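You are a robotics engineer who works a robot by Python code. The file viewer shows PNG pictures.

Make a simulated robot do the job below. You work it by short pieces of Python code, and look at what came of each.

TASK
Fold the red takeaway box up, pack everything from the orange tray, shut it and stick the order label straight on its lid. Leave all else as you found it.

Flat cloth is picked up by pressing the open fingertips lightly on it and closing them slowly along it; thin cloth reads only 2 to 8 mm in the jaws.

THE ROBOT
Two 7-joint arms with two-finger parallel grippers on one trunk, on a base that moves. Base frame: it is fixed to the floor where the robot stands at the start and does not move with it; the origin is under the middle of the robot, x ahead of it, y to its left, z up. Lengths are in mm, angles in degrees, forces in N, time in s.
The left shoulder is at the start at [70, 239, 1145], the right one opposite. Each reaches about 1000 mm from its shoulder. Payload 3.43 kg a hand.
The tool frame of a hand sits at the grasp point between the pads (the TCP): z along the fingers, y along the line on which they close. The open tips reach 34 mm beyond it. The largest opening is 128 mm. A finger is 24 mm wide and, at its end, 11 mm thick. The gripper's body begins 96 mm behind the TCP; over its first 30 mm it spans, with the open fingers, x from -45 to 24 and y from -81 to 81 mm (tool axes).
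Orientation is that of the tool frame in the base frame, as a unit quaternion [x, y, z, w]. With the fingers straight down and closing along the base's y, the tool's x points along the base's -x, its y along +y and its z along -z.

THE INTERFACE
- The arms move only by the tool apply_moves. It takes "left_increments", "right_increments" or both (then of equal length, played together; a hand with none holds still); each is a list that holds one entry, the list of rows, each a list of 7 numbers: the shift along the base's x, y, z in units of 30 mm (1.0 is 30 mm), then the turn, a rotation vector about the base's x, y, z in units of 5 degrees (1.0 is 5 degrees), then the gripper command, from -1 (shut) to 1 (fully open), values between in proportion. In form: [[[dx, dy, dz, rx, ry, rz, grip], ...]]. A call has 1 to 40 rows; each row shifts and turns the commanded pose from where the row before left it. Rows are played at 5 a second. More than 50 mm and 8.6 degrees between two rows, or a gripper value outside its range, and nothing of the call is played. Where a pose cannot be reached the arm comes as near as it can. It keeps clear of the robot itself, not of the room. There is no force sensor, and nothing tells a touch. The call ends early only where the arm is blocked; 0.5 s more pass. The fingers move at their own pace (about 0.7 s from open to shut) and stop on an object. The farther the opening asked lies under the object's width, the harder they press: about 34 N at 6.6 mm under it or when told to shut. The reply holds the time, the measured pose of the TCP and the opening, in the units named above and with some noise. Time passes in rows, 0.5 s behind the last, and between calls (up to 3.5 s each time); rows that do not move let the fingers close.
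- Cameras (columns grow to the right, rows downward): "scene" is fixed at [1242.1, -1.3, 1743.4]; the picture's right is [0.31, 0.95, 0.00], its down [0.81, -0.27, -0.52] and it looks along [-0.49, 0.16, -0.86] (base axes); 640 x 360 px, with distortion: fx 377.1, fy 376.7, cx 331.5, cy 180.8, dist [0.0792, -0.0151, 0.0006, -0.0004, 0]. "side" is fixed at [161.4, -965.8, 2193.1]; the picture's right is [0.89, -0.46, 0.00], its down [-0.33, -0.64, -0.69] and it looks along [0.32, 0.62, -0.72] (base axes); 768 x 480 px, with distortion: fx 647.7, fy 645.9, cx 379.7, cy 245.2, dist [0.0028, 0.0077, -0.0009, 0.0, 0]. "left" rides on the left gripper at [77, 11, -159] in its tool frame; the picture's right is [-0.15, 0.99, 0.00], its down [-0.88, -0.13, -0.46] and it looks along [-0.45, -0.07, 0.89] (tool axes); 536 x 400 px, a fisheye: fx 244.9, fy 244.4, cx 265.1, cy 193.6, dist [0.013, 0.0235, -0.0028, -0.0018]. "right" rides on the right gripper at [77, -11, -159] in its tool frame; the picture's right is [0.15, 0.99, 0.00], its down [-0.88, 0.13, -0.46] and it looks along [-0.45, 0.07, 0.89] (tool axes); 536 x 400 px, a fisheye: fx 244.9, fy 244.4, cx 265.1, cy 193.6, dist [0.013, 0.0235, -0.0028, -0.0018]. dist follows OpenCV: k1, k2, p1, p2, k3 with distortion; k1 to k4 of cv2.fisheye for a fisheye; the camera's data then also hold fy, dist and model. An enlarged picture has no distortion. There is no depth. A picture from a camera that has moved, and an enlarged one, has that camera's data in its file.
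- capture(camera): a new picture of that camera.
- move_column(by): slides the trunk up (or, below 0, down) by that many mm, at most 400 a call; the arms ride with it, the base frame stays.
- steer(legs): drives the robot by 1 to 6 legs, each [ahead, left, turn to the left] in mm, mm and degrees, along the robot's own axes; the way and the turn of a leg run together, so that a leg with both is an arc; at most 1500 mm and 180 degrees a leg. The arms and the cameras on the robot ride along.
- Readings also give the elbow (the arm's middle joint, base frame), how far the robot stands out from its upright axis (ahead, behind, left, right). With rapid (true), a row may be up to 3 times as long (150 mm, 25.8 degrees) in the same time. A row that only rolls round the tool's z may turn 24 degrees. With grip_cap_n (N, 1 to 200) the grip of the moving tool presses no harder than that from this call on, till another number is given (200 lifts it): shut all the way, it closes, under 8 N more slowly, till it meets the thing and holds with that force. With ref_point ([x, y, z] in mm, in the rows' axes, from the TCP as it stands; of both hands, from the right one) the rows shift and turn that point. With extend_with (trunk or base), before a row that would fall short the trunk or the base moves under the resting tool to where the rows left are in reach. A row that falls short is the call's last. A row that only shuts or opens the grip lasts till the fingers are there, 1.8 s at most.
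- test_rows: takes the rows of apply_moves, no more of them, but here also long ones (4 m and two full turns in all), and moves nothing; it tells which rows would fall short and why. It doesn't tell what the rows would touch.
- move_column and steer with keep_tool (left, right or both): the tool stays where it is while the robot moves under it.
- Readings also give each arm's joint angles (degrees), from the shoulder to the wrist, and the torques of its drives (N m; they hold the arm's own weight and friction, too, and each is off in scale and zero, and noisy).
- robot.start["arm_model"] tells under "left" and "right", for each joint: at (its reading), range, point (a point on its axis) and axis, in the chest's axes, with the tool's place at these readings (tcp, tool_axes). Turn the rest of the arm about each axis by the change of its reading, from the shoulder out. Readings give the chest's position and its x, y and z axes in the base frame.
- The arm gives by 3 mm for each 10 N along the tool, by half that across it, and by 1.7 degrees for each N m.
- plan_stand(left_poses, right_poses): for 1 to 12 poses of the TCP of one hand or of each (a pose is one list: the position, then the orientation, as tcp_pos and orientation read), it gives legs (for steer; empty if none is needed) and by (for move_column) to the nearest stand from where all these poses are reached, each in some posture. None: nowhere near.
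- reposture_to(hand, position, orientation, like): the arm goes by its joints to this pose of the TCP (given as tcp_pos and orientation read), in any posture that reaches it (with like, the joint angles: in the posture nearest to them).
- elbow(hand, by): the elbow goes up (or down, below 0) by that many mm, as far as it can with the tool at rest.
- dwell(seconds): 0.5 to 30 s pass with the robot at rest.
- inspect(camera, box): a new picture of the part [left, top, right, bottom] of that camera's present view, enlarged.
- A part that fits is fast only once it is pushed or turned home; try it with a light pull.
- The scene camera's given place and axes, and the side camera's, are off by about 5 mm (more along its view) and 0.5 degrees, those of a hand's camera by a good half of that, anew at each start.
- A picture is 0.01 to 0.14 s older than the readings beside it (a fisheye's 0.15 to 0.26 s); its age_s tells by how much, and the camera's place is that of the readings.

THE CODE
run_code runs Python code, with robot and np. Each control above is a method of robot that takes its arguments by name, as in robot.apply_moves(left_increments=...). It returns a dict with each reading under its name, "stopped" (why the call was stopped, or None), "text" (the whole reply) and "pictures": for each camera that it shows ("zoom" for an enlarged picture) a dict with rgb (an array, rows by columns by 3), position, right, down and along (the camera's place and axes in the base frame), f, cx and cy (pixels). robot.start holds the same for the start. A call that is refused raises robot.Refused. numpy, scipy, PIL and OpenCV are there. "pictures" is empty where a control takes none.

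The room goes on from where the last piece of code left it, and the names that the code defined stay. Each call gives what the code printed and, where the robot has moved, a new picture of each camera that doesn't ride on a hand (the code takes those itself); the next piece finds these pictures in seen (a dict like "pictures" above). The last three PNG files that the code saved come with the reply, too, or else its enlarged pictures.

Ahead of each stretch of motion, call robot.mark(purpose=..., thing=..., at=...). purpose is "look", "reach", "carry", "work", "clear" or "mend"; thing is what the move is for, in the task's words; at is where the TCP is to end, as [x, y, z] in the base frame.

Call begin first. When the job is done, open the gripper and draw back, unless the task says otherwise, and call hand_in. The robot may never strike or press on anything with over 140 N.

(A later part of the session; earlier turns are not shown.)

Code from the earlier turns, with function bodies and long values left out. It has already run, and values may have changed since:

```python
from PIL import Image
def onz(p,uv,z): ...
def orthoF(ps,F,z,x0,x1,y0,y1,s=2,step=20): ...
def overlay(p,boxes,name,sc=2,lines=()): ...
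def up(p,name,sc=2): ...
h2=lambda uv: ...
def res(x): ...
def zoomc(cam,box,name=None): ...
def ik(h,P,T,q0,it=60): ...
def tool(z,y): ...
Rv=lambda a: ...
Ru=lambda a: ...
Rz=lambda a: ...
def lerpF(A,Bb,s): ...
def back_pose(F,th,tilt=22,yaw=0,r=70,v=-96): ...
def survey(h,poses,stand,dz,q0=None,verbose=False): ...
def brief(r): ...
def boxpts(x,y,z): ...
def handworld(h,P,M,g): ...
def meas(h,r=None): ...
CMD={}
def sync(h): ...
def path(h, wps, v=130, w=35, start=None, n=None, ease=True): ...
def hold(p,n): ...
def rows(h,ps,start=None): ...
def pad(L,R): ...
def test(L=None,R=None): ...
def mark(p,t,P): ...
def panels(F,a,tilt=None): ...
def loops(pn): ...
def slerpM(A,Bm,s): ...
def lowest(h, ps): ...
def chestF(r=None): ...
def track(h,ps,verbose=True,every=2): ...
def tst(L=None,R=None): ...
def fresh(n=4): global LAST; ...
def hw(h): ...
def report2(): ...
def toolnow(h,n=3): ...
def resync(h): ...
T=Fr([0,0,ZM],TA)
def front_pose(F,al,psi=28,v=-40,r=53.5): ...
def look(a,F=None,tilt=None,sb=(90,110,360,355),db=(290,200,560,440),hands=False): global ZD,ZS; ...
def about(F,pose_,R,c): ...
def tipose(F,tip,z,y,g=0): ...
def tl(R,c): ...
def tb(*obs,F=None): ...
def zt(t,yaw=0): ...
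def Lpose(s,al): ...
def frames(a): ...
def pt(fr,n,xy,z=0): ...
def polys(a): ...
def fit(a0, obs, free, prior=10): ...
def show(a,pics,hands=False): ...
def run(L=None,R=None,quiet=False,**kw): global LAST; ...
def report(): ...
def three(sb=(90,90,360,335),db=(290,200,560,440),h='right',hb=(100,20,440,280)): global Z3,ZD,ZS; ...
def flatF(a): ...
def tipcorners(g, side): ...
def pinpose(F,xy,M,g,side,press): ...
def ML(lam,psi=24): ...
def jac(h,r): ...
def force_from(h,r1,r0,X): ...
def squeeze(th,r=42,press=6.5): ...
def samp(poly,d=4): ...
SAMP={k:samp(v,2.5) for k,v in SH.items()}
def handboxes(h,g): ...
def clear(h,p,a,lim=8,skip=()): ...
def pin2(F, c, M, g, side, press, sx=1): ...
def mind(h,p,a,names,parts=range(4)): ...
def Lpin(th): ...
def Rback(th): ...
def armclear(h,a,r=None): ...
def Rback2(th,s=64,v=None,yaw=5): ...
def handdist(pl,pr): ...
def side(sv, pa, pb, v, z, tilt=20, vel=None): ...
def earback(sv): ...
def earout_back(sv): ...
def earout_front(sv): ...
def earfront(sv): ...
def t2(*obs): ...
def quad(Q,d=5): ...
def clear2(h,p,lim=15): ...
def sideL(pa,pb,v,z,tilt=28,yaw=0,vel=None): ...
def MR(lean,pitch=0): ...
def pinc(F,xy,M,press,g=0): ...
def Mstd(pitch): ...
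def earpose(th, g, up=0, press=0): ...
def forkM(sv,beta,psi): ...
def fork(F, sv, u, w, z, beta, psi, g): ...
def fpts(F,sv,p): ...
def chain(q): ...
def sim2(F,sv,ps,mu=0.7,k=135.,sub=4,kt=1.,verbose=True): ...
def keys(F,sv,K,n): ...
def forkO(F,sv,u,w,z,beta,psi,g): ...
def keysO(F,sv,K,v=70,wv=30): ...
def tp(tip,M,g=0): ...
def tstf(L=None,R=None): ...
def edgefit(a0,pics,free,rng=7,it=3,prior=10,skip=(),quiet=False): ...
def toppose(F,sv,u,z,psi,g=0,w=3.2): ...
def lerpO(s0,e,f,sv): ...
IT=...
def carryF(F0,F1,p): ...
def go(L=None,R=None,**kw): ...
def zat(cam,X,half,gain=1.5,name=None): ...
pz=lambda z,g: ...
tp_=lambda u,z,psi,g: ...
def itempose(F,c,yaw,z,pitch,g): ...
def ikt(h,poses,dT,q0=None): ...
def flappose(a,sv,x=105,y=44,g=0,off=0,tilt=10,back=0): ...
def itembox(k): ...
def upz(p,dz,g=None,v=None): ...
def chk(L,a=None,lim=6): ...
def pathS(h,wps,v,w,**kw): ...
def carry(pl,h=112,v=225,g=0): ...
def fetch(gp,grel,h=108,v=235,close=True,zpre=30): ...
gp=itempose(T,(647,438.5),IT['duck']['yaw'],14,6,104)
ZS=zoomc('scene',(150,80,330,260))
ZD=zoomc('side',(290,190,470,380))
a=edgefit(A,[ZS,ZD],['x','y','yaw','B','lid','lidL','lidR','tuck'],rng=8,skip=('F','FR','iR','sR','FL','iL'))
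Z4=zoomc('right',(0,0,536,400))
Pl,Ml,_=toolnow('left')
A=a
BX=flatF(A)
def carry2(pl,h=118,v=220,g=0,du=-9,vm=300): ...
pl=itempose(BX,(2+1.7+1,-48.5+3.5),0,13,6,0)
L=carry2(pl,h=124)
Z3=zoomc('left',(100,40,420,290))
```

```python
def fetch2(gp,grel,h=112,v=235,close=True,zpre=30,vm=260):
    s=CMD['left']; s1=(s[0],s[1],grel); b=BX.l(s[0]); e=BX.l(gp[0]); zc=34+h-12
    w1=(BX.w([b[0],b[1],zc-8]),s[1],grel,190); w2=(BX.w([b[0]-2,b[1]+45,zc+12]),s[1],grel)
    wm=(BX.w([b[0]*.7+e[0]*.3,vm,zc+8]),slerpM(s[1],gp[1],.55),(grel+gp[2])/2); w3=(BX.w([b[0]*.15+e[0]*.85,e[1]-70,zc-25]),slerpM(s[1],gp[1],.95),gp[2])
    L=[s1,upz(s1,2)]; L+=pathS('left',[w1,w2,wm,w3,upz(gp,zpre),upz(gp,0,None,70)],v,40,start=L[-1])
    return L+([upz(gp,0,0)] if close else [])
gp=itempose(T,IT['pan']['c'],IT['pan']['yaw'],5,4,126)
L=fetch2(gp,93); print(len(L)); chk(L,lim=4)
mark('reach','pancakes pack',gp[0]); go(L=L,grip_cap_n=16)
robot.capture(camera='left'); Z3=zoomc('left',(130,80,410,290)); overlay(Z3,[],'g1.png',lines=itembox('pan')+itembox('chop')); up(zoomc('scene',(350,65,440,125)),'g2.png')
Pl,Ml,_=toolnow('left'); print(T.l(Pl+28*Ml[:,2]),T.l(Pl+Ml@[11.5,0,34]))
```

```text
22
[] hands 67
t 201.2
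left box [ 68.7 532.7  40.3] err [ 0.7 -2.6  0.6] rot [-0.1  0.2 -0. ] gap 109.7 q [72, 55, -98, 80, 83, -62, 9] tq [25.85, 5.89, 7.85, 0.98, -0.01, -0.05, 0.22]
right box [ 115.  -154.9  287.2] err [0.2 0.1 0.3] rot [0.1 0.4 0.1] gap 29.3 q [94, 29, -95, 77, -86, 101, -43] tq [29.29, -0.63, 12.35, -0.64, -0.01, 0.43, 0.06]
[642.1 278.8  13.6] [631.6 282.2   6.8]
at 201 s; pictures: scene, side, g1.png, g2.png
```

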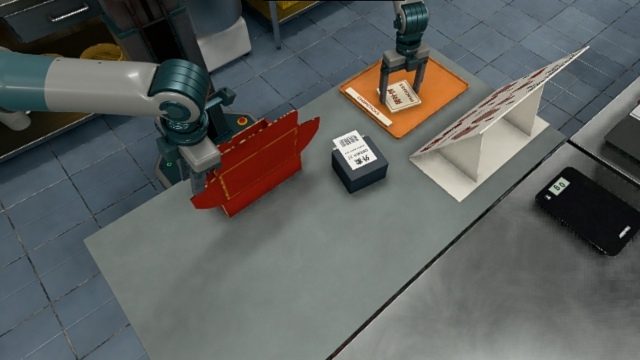

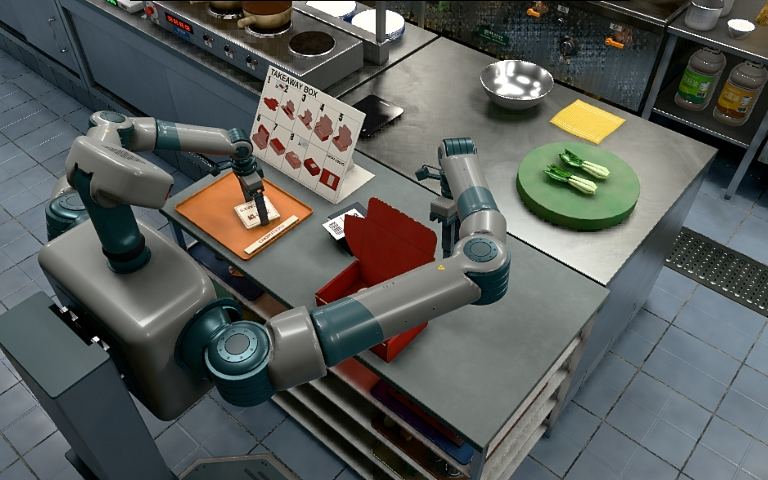

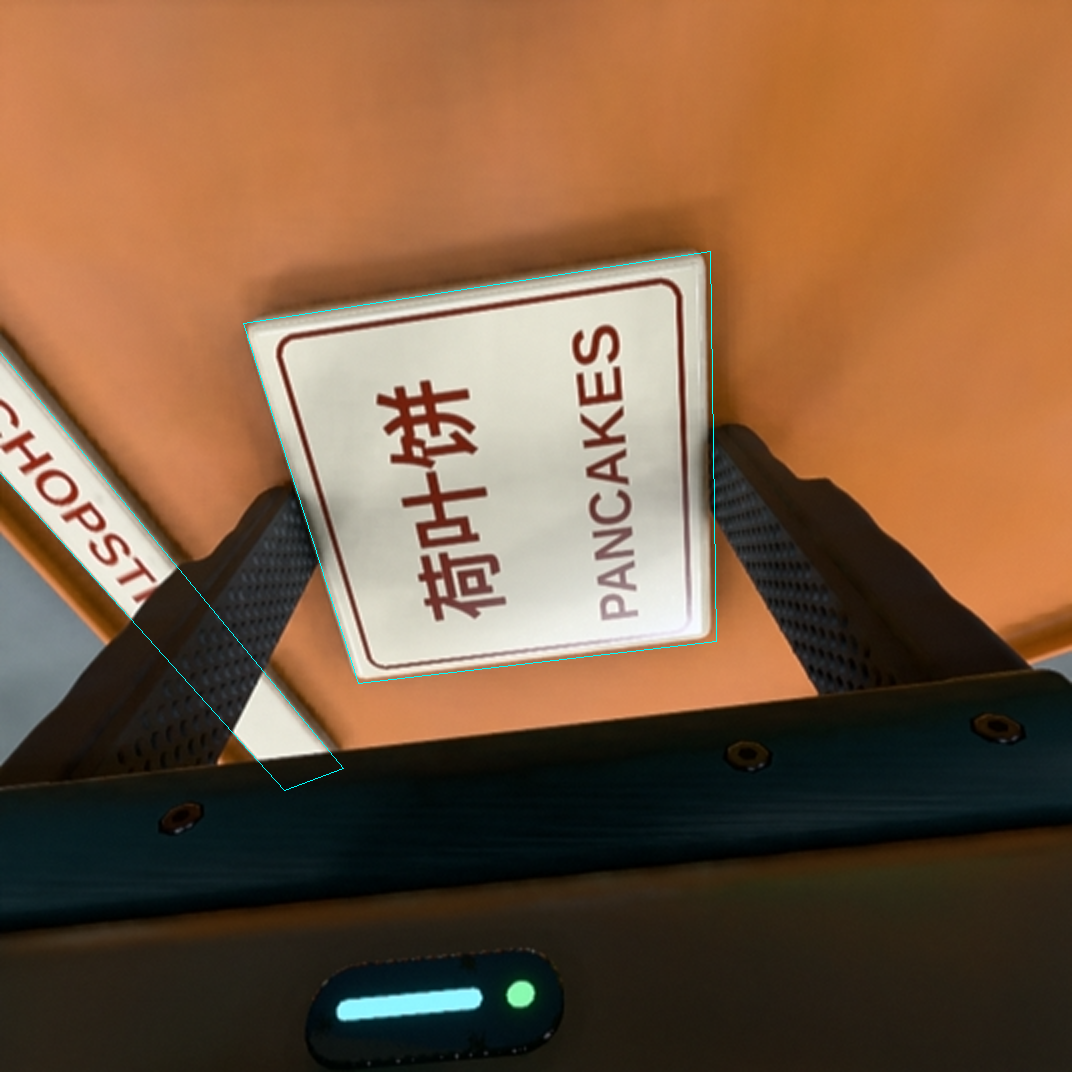

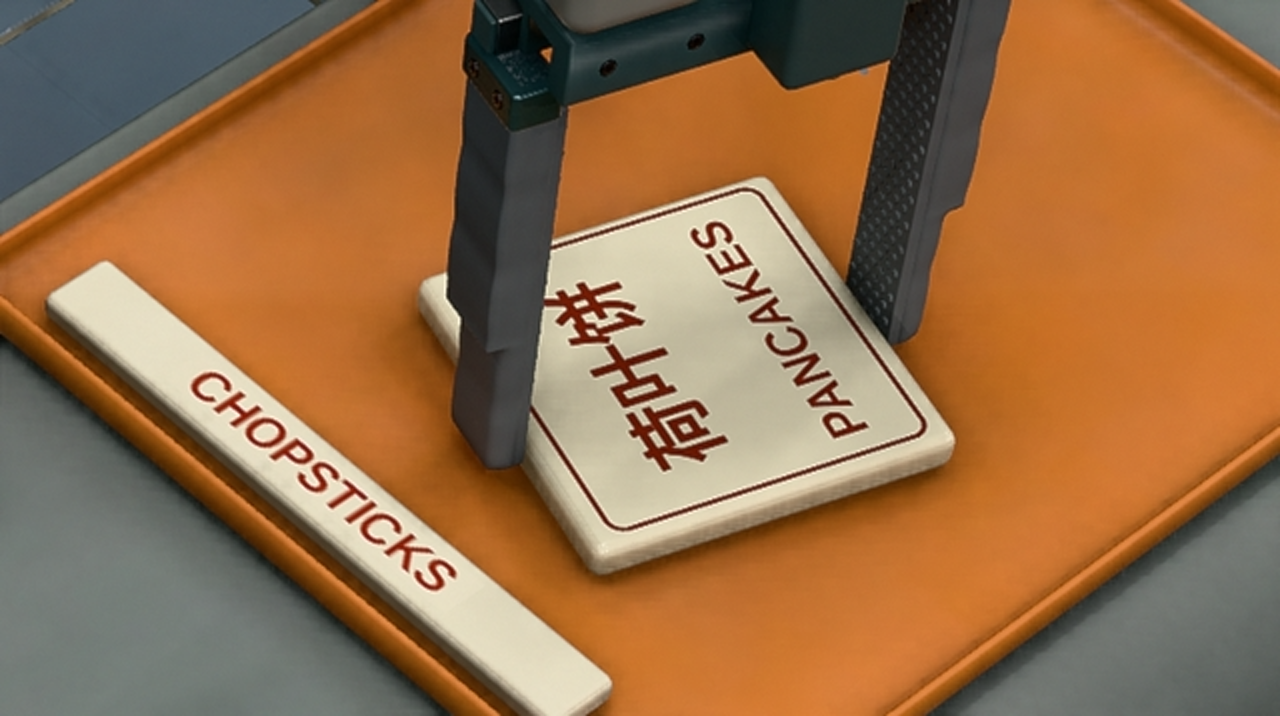

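```python
pl=itempose(BX,(3,-27+3),0,29.3,4,0)
L=carry2(pl,h=118,du=-6); print(len(L)); chk([(p[0]-BX.R@[0,3,0],p[1],110) for p in L])
mark('carry','pancakes pack',pl[0]); go(L=L)
robot.capture(camera='left'); Z3=zoomc('left',(100,40,420,290)); up(Z3,'g1.png'); up(zoomc('scene',(335,75,425,140)),'g2.png')
```

```text
22
[] hands 76
t 206.6
left box [  1.1 -24.9  63. ] err [ 0.1 -0.9 -1. ] rot [-0.1 -0.2 -0.3] gap 109.7 q [73, 3, -98, 84, 70, -79, 85] tq [28.53, -2.11, 8.51, 2.39, -0.03, 0.02, 0.14]
right box [ 114.  -158.2  287.1] err [-0.7 -3.1  0.2] rot [0.2 0.3 0.1] gap 29.3 q [95, 29, -95, 77, -85, 102, -43] tq [29.52, -1.64, 12.19, -0.5, 0.01, 0.4, 0.09]
at 207 s; pictures: scene, side, g1.png, g2.png
```

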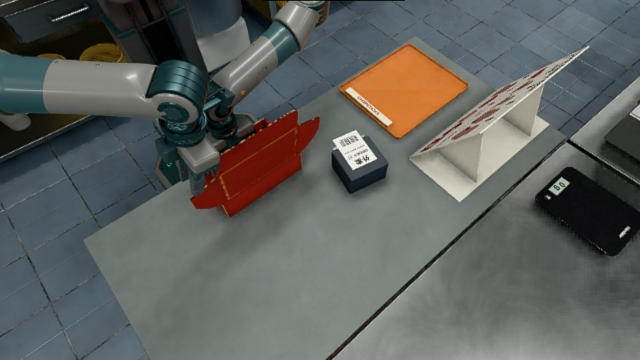

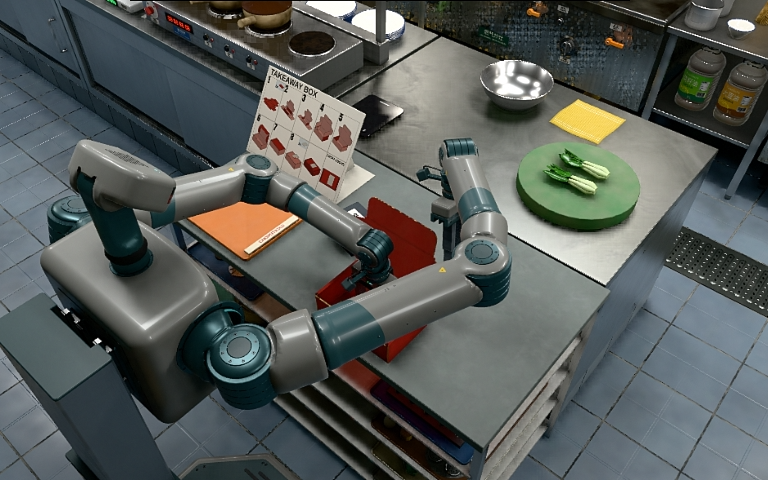

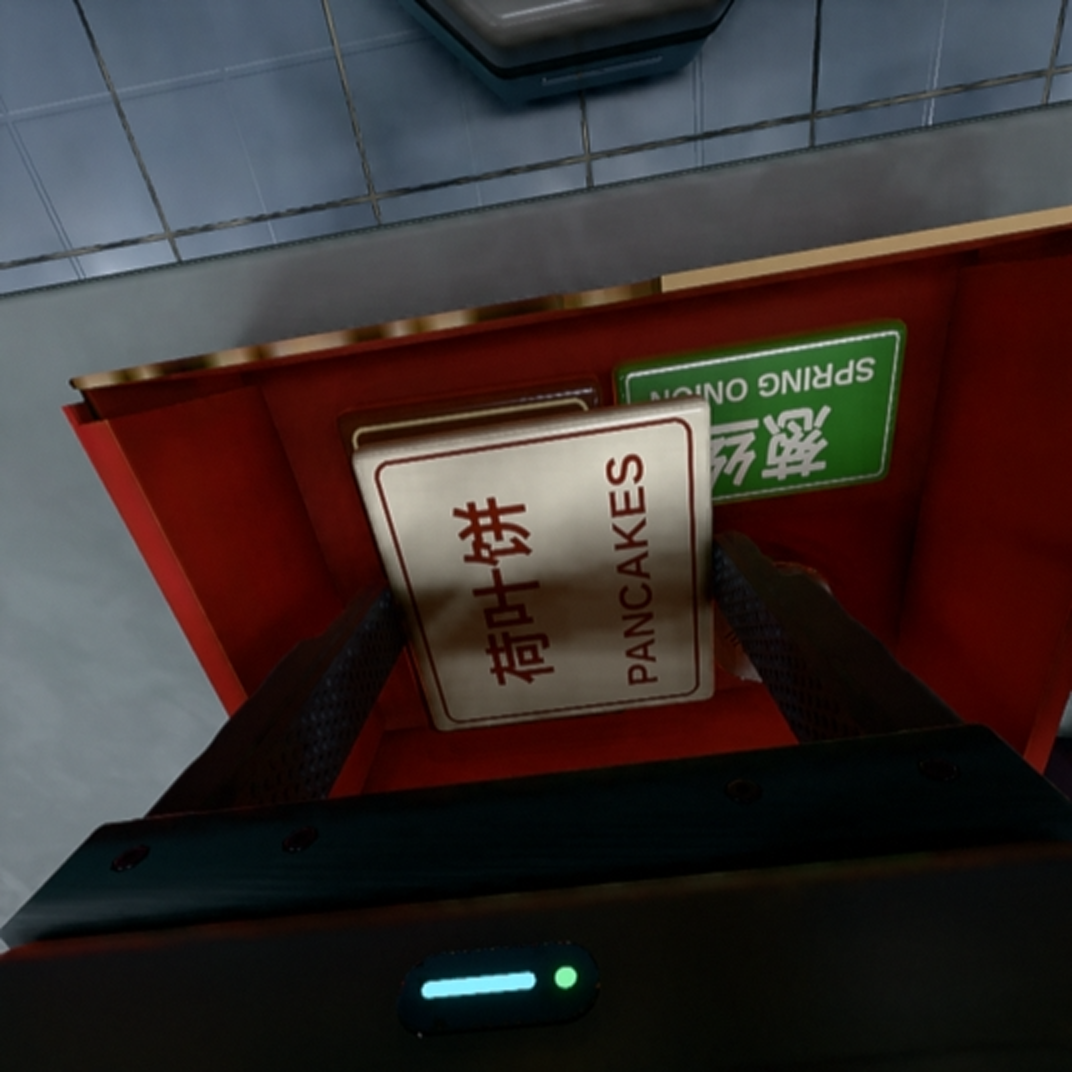

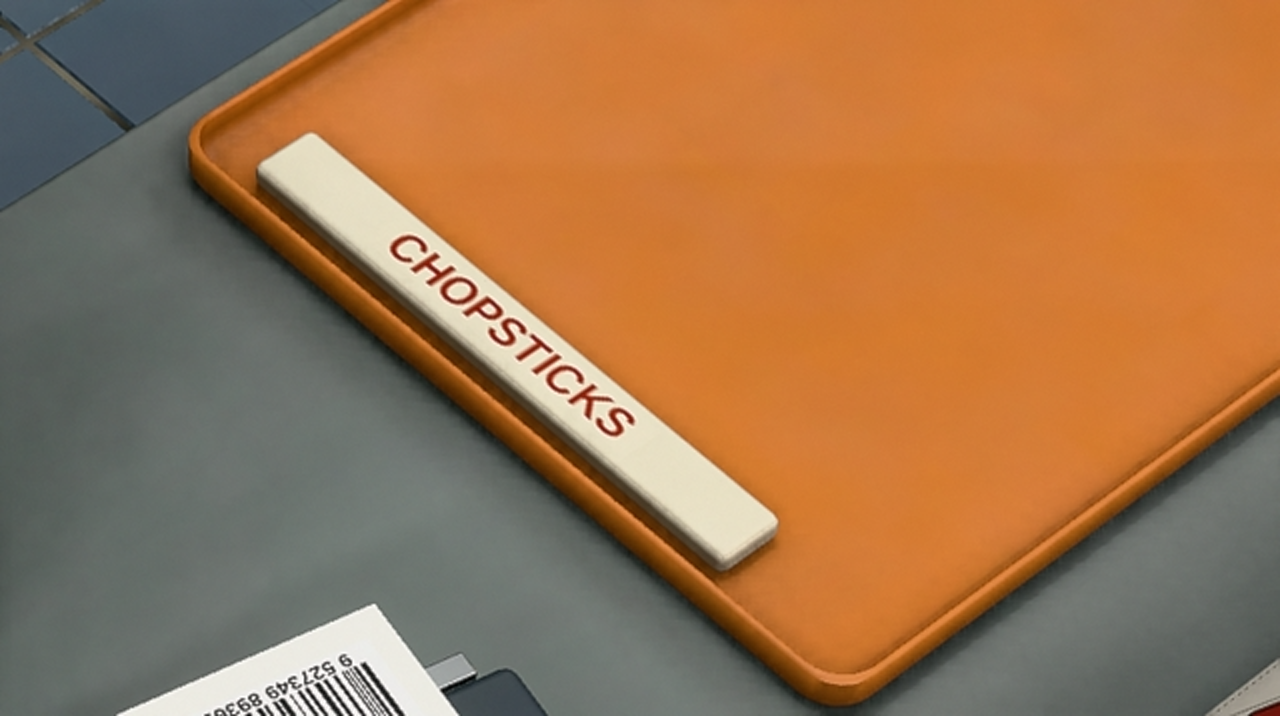

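```python
gp=itempose(T,IT['chop']['c'],IT['chop']['yaw'],32,0,36)
s=CMD['left']; s1=(s[0],s[1],118); b=BX.l(s[0]); e=BX.l(gp[0])
L=[s1,upz(s1,2)]; L+=pathS('left',[(BX.w([b[0],b[1],126]),s[1],118,190),(BX.w([b[0],b[1]+45,142]),s[1],110),(BX.w([b[0]*.6+e[0]*.4,260,136]),slerpM(s[1],gp[1],.7),50),(BX.w([e[0]-3,e[1]-40,105]),gp[1],36),gp+(130,)],235,40,start=L[-1])
print(len(L)); chk(L,lim=4)
mark('reach','chopsticks',gp[0]); go(L=L)
robot.capture(camera='left'); resync('left'); Z3=zoomc('left',(205,110,325,230)); overlay(Z3,hw('left')[:2],'g1.png',lines=itembox('chop'))
im=orthoF([Z3],T,11,560,660,130,210,s=10,step=10); Image.fromarray(im).save('g2.png'); up(zoomc('right',(180,10,330,220)),'g3.png')
```

```text
17
[] hands 83
t 211.0
left box [ 35.5 430.1  68.3] err [-0.2  1.7  2.3] rot [ 0.2 -0.  -0.2] gap 53.8 q [75, 51, -97, 94, 78, -72, 44] tq [24.89, 3.69, 7.71, 1.67, 0.03, -0.04, 0.11]
right box [ 114.9 -154.8  286.1] err [ 0.2  0.2 -0.8] rot [0.2 0.3 0.1] gap 29.3 q [95, 29, -95, 77, -85, 102, -43] tq [29.13, -1.79, 12.15, -0.42, 0.03, 0.38, 0.07]
at 212 s; pictures: scene, side, g1.png, g2.png, g3.png
```

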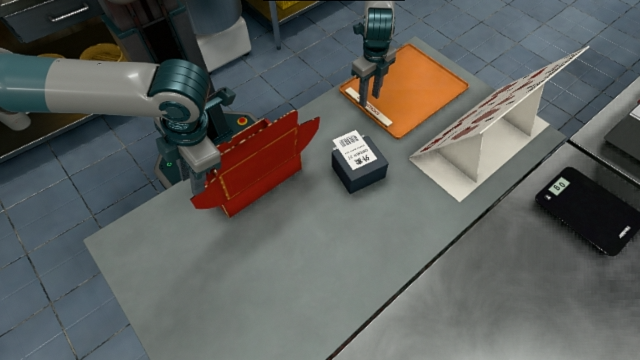

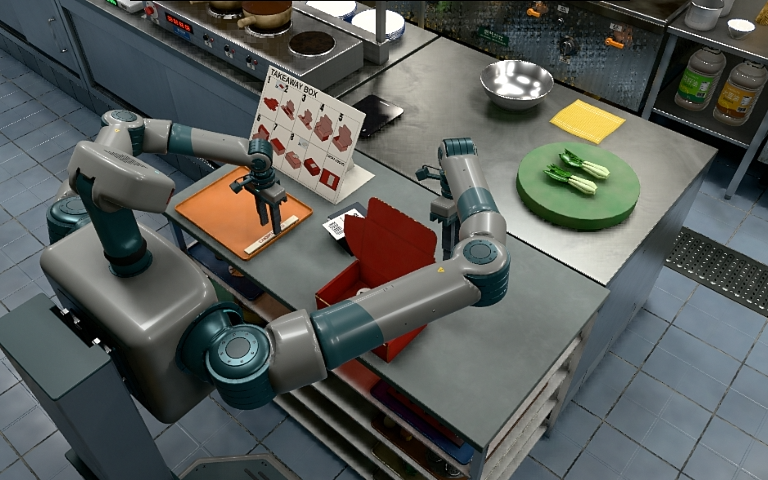

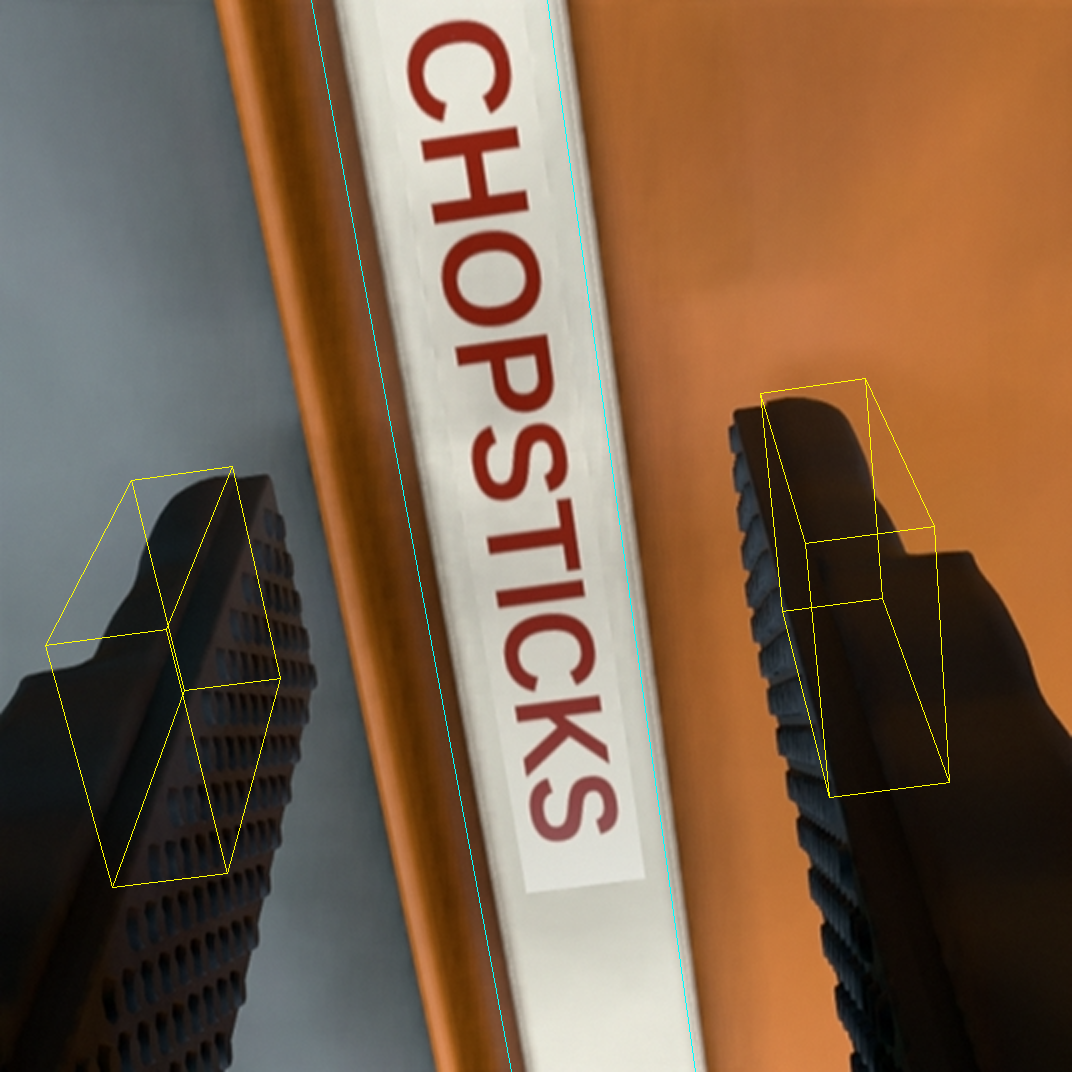

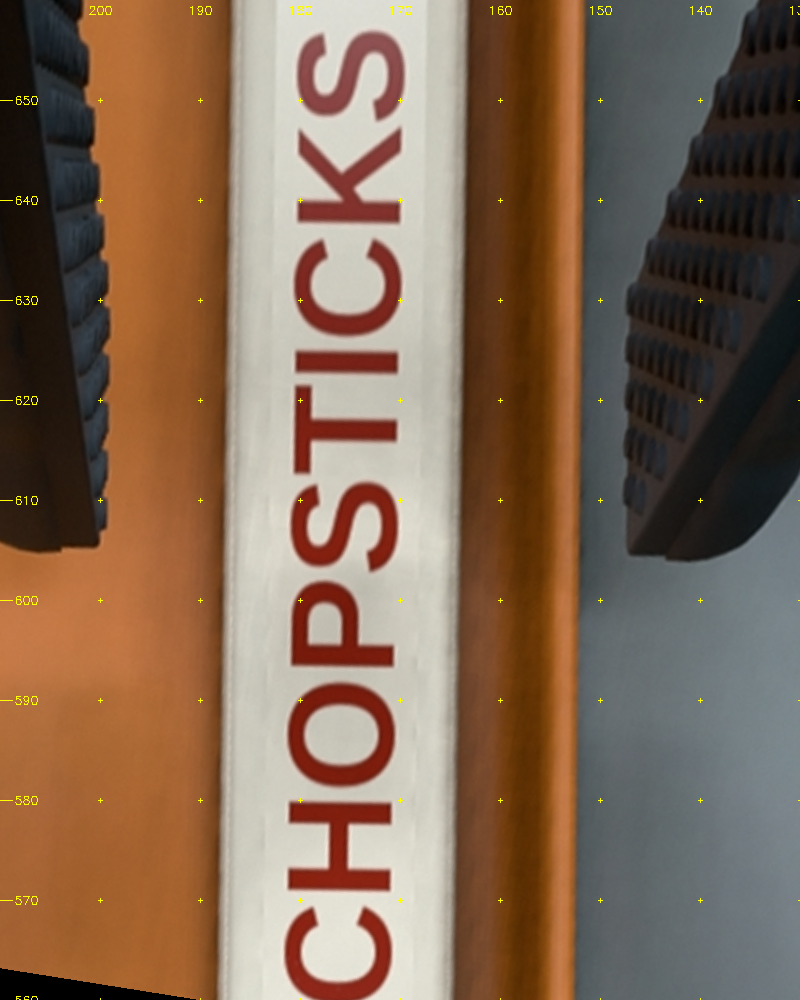

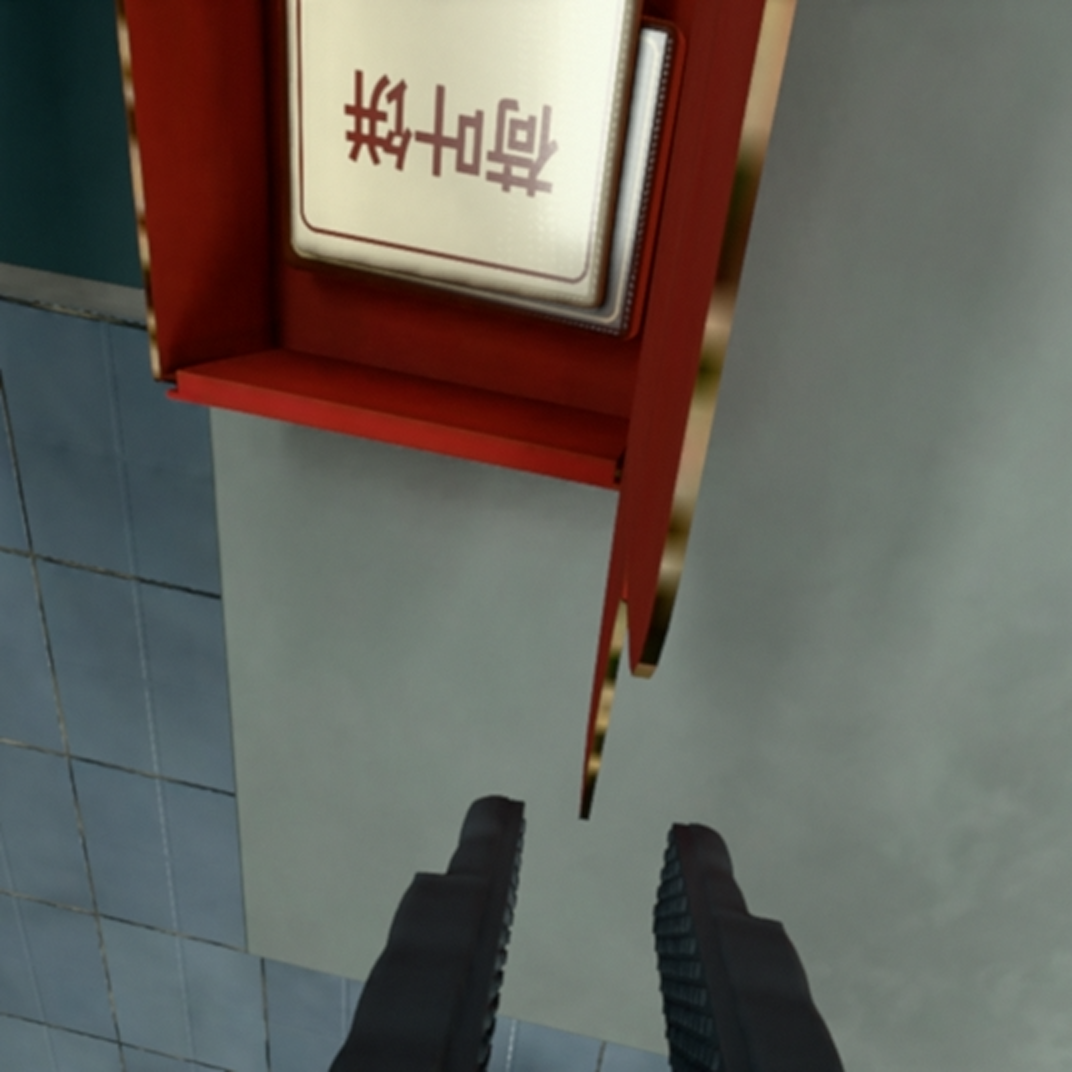

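```python
CMD['left']=CMD['left'][:2]+(36,)
cp=lambda y,z,g=36:itempose(T,(607.2,y),-0.7,z,0,g)
L=[cp(186,26),cp(194,17),cp(195,11.5),cp(195,8.4),cp(199,8.4),cp(205,8.4),cp(209,8.4),cp(209,15),cp(200,18),cp(190,17)]
mark('work','chopsticks, off the tray rim',L[6][0]); go(L=L)
robot.capture(camera='left'); Z3=zoomc('left',(205,110,325,230))
im=orthoF([Z3],T,11,560,660,140,230,s=10,step=10); Image.fromarray(im).save('g2.png'); up(zoomc('scene',(335,75,425,140)),'g1.png')
Pl,Ml,_=toolnow('left'); print(T.l(Pl+34*Ml[:,2]))
```

```text
t 214.9
left box [ 35.7 444.   47.4] err [ 0.1 -0.6 -3.6] rot [ 0.1 -0.1 -0.1] gap 36.1 q [73, 52, -97, 92, 78, -70, 42] tq [23.98, 3.94, 8.0, 2.02, 0.05, -0.02, 0.18]
right box [ 115.  -154.9  286.1] err [ 0.2  0.1 -0.8] rot [0.2 0.3 0.1] gap 29.3 q [95, 29, -95, 77, -85, 102, -43] tq [29.33, -1.28, 12.5, -0.52, 0.03, 0.42, 0.09]
[607.3 190.5  15.1]
at 215 s; pictures: scene, side, g2.png, g1.png
```

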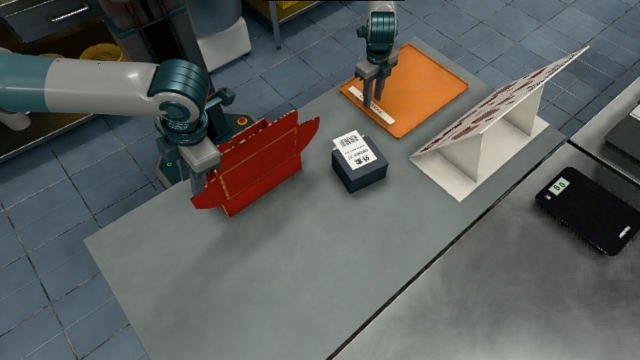

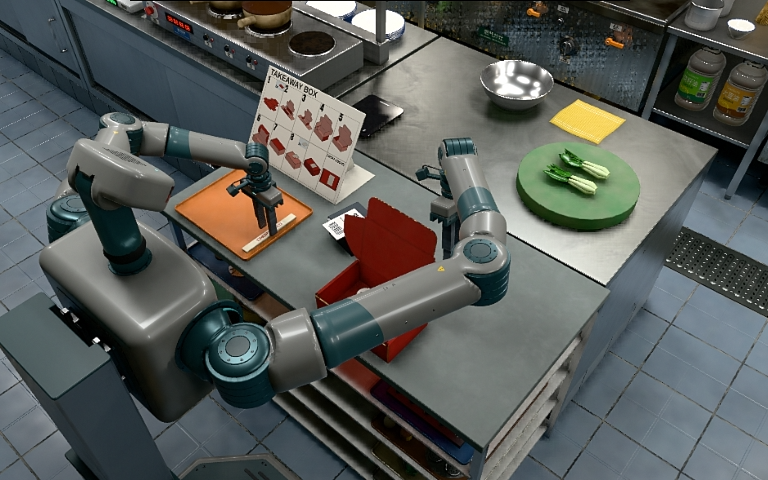

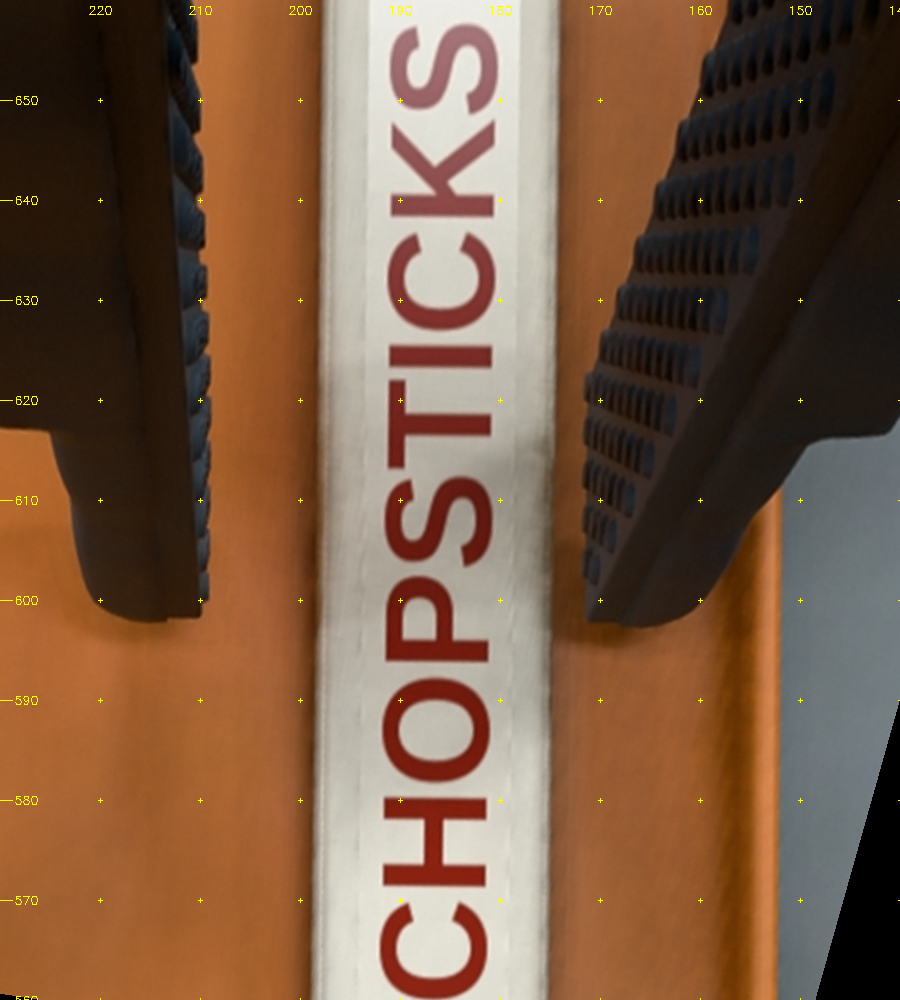

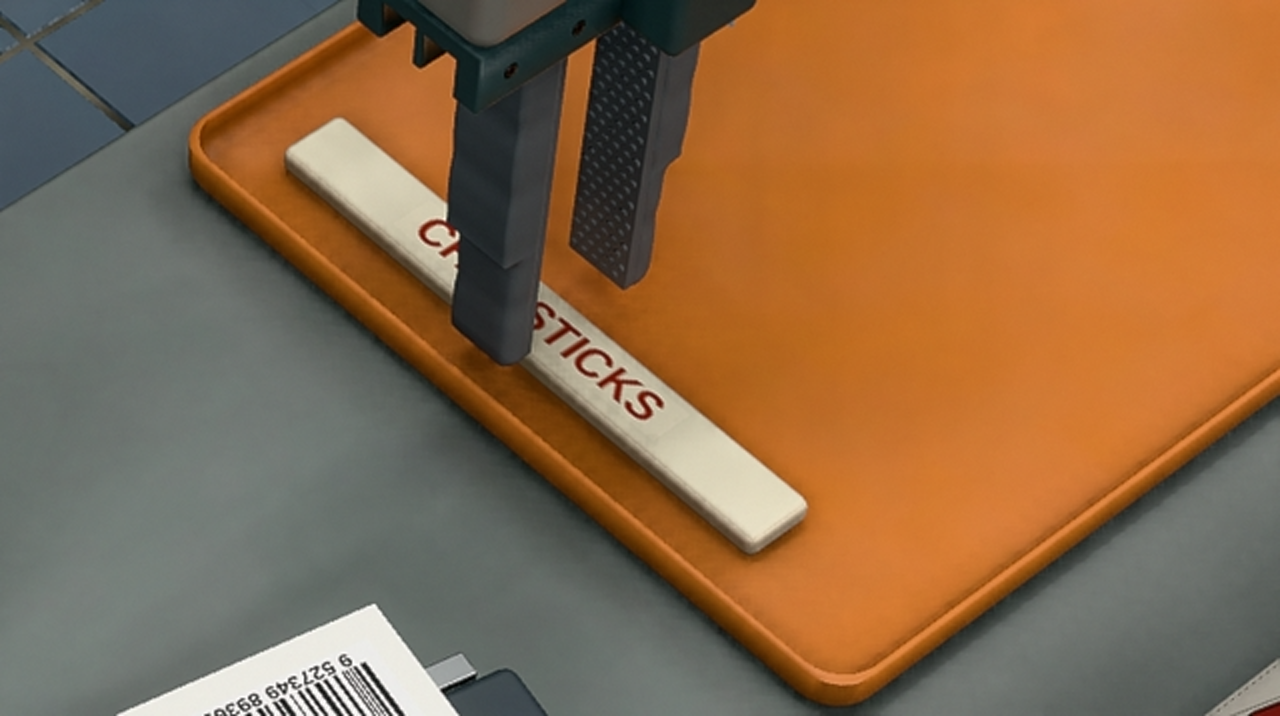

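```python
L=[cp(189,11.5),cp(188.8,7.4),cp(188.8,7.4,0)]
mark('reach','chopsticks',L[-1][0]); go(L=L,grip_cap_n=14)
robot.capture(camera='left'); Z3=zoomc('left',(165,40,365,240)); up(Z3,'g2.png'); up(zoomc('scene',(335,75,425,140)),'g1.png')
Pl,Ml,_=toolnow('left'); print(T.l(Pl+34*Ml[:,2]))
pl=itempose(BX,(-12,0),90,42,0,0); pl2=itempose(BX,(-12,0),-90,42,0,0)
for p in(pl,pl2):
    L=carry2(p,h=118,du=-3,vm=230); print(len(L),tstf(L=L)); chk([(q[0],q[1],24) for q in L]); ikt('left',[('end',p)],[0,0,0])
```

```text
t 217.2
left box [ 35.  440.2  39.5] err [-0.6 -3.2 -1.9] rot [-0.1  0.1  0. ] gap 23.4 q [72, 51, -97, 91, 78, -69, 42] tq [24.1, 4.37, 7.86, 1.61, -0.06, 0.01, 0.18]
right box [ 115.  -154.9  286.1] err [ 0.2  0.1 -0.8] rot [0.1 0.4 0.1] gap 29.3 q [95, 29, -95, 77, -85, 102, -43] tq [29.28, -0.87, 12.44, -0.84, 0.04, 0.39, 0.06]
[606.8 187.3   5.8]
23 every row is in reach
[] hands 89
  left end [58, 4, -74, 87, 57, -99, 164] err 0 margin 8
23 every row is in reach
[] hands 89
  left end [74, 6, -97, 87, 74, -81, -7] err 0 margin 29
at 217 s; pictures: scene, side, g2.png, g1.png
```

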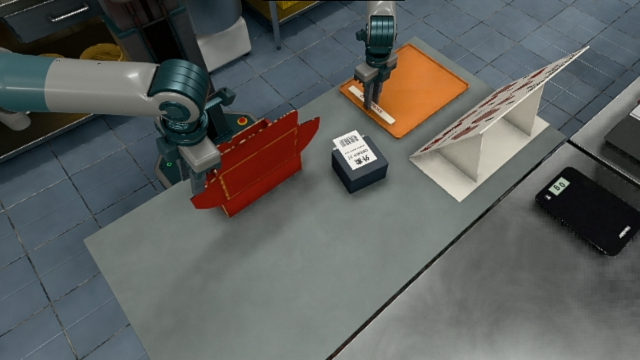

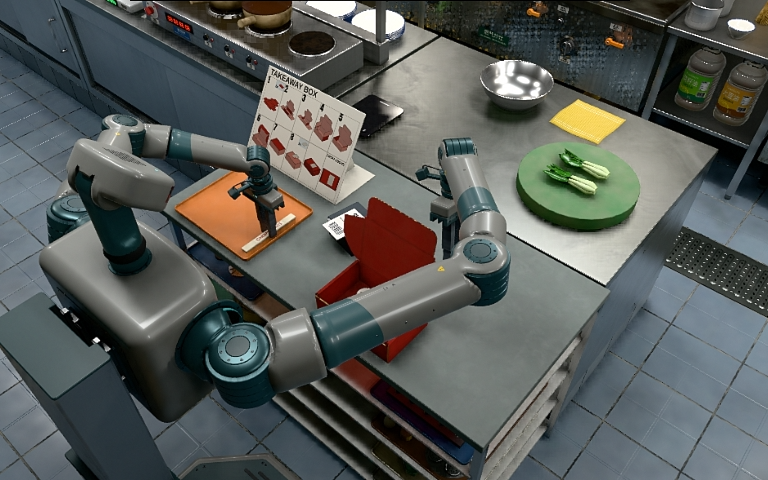

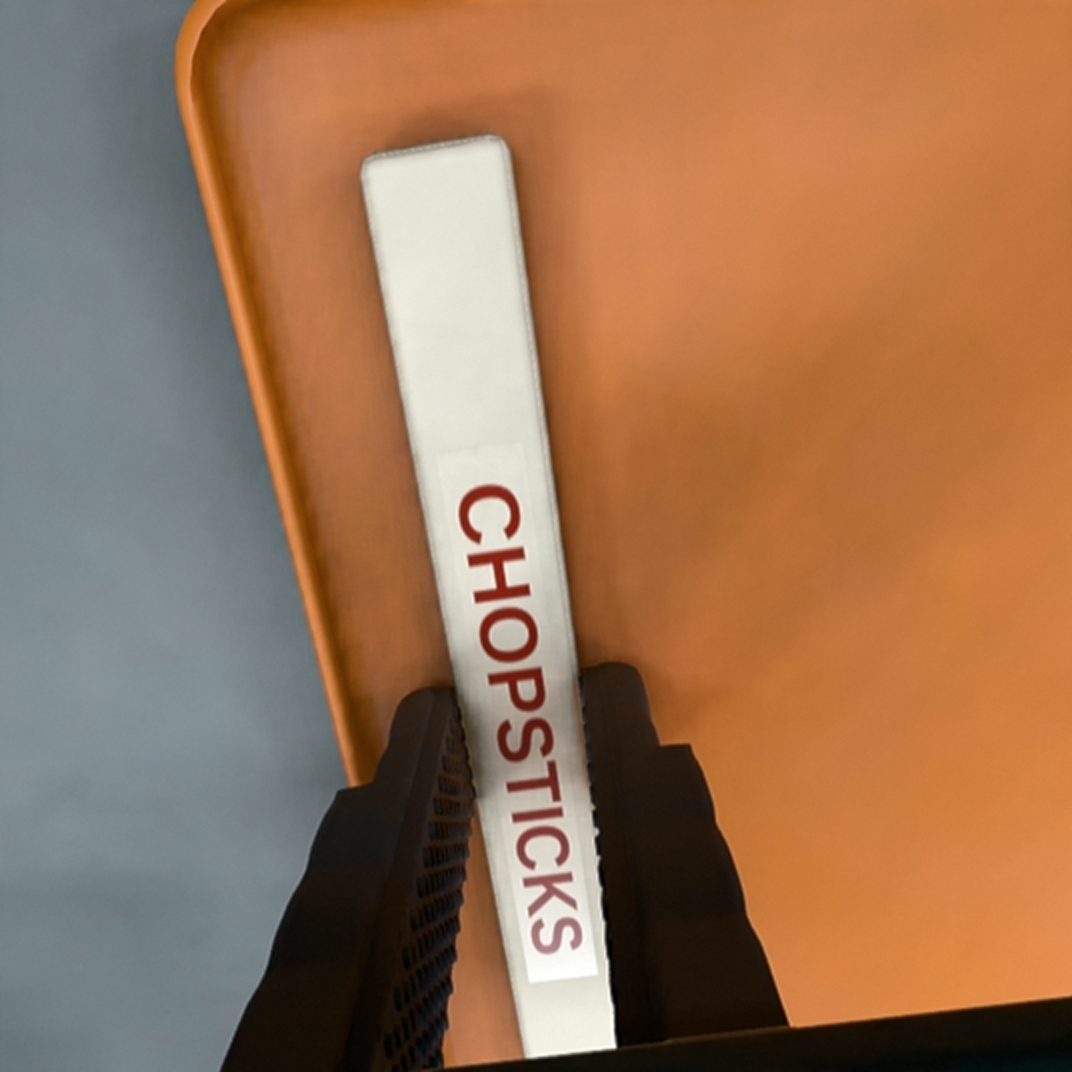

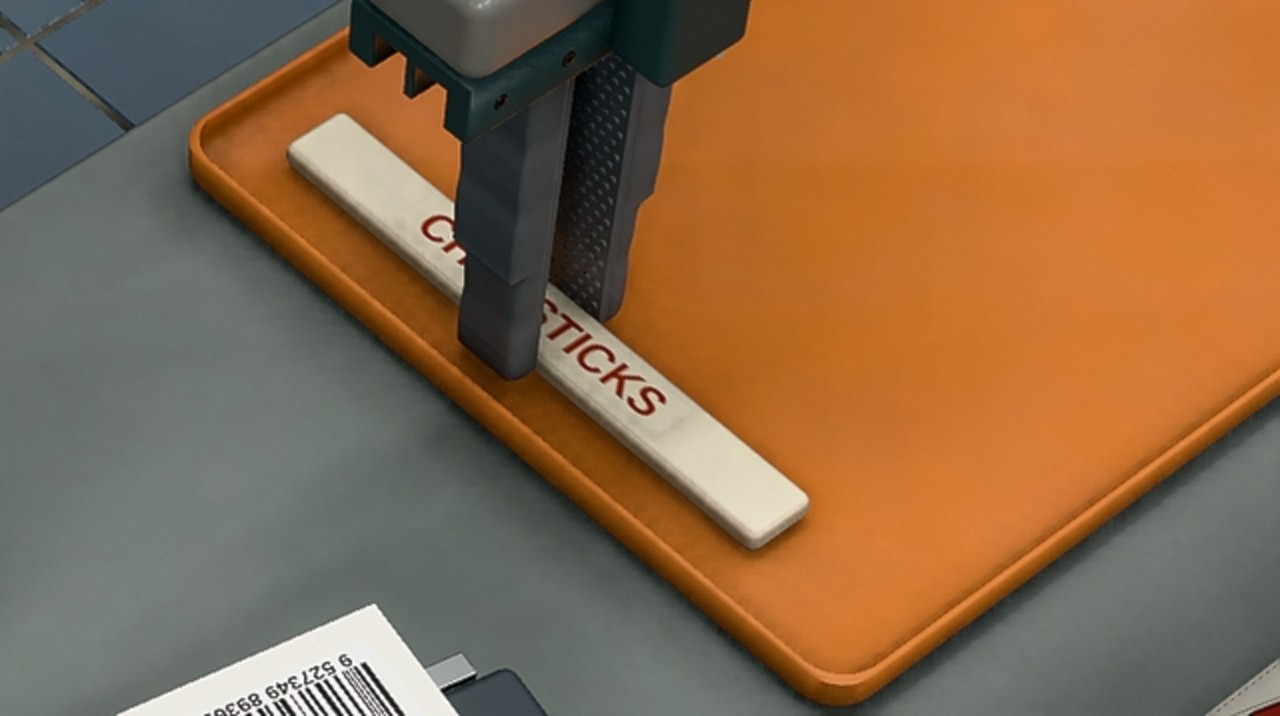

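```python
pl=itempose(BX,(-10,4),-90,42.3,0,0)
L=carry2(pl,h=118,du=-3,vm=230)
fr=frames(A); Xs=np.concatenate([pt(fr,n,SAMP[fr[n][3]]) for n in fr])
print(min(np.linalg.norm(Xs-(p[0]+p[1]@[x,0,33]),axis=1).min() for p in L for x in np.linspace(-100,100,11)))
mark('carry','chopsticks',pl[0]); go(L=L)
robot.capture(camera='left'); Z3=zoomc('left',(80,0,440,300)); up(Z3,'g1.png'); Z4=zoomc('right',(170,10,340,230)); up(Z4,'g2.png')
Pl,Ml,_=toolnow('left'); print(BX.l(Pl+34*Ml[:,2]))
```

```text
12.670438035048333
t 223.2
left box [-10.7   2.5  76. ] err [-0.7 -1.5 -0.3] rot [-0.2 -0.1 -0.1] gap 23.4 q [77, 6, -101, 88, 77, -78, -6] tq [28.98, -0.73, 8.3, 1.62, -0.01, -0.03, 0.02]
right box [ 114.6 -157.1  286.8] err [-0.2 -2.1 -0.1] rot [0.2 0.3 0.1] gap 29.3 q [95, 29, -95, 77, -85, 102, -43] tq [29.27, -1.41, 12.17, -0.73, 0.04, 0.36, 0.04]
[-10.5   2.7  41.5]
at 223 s; pictures: scene, side, g1.png, g2.png
```

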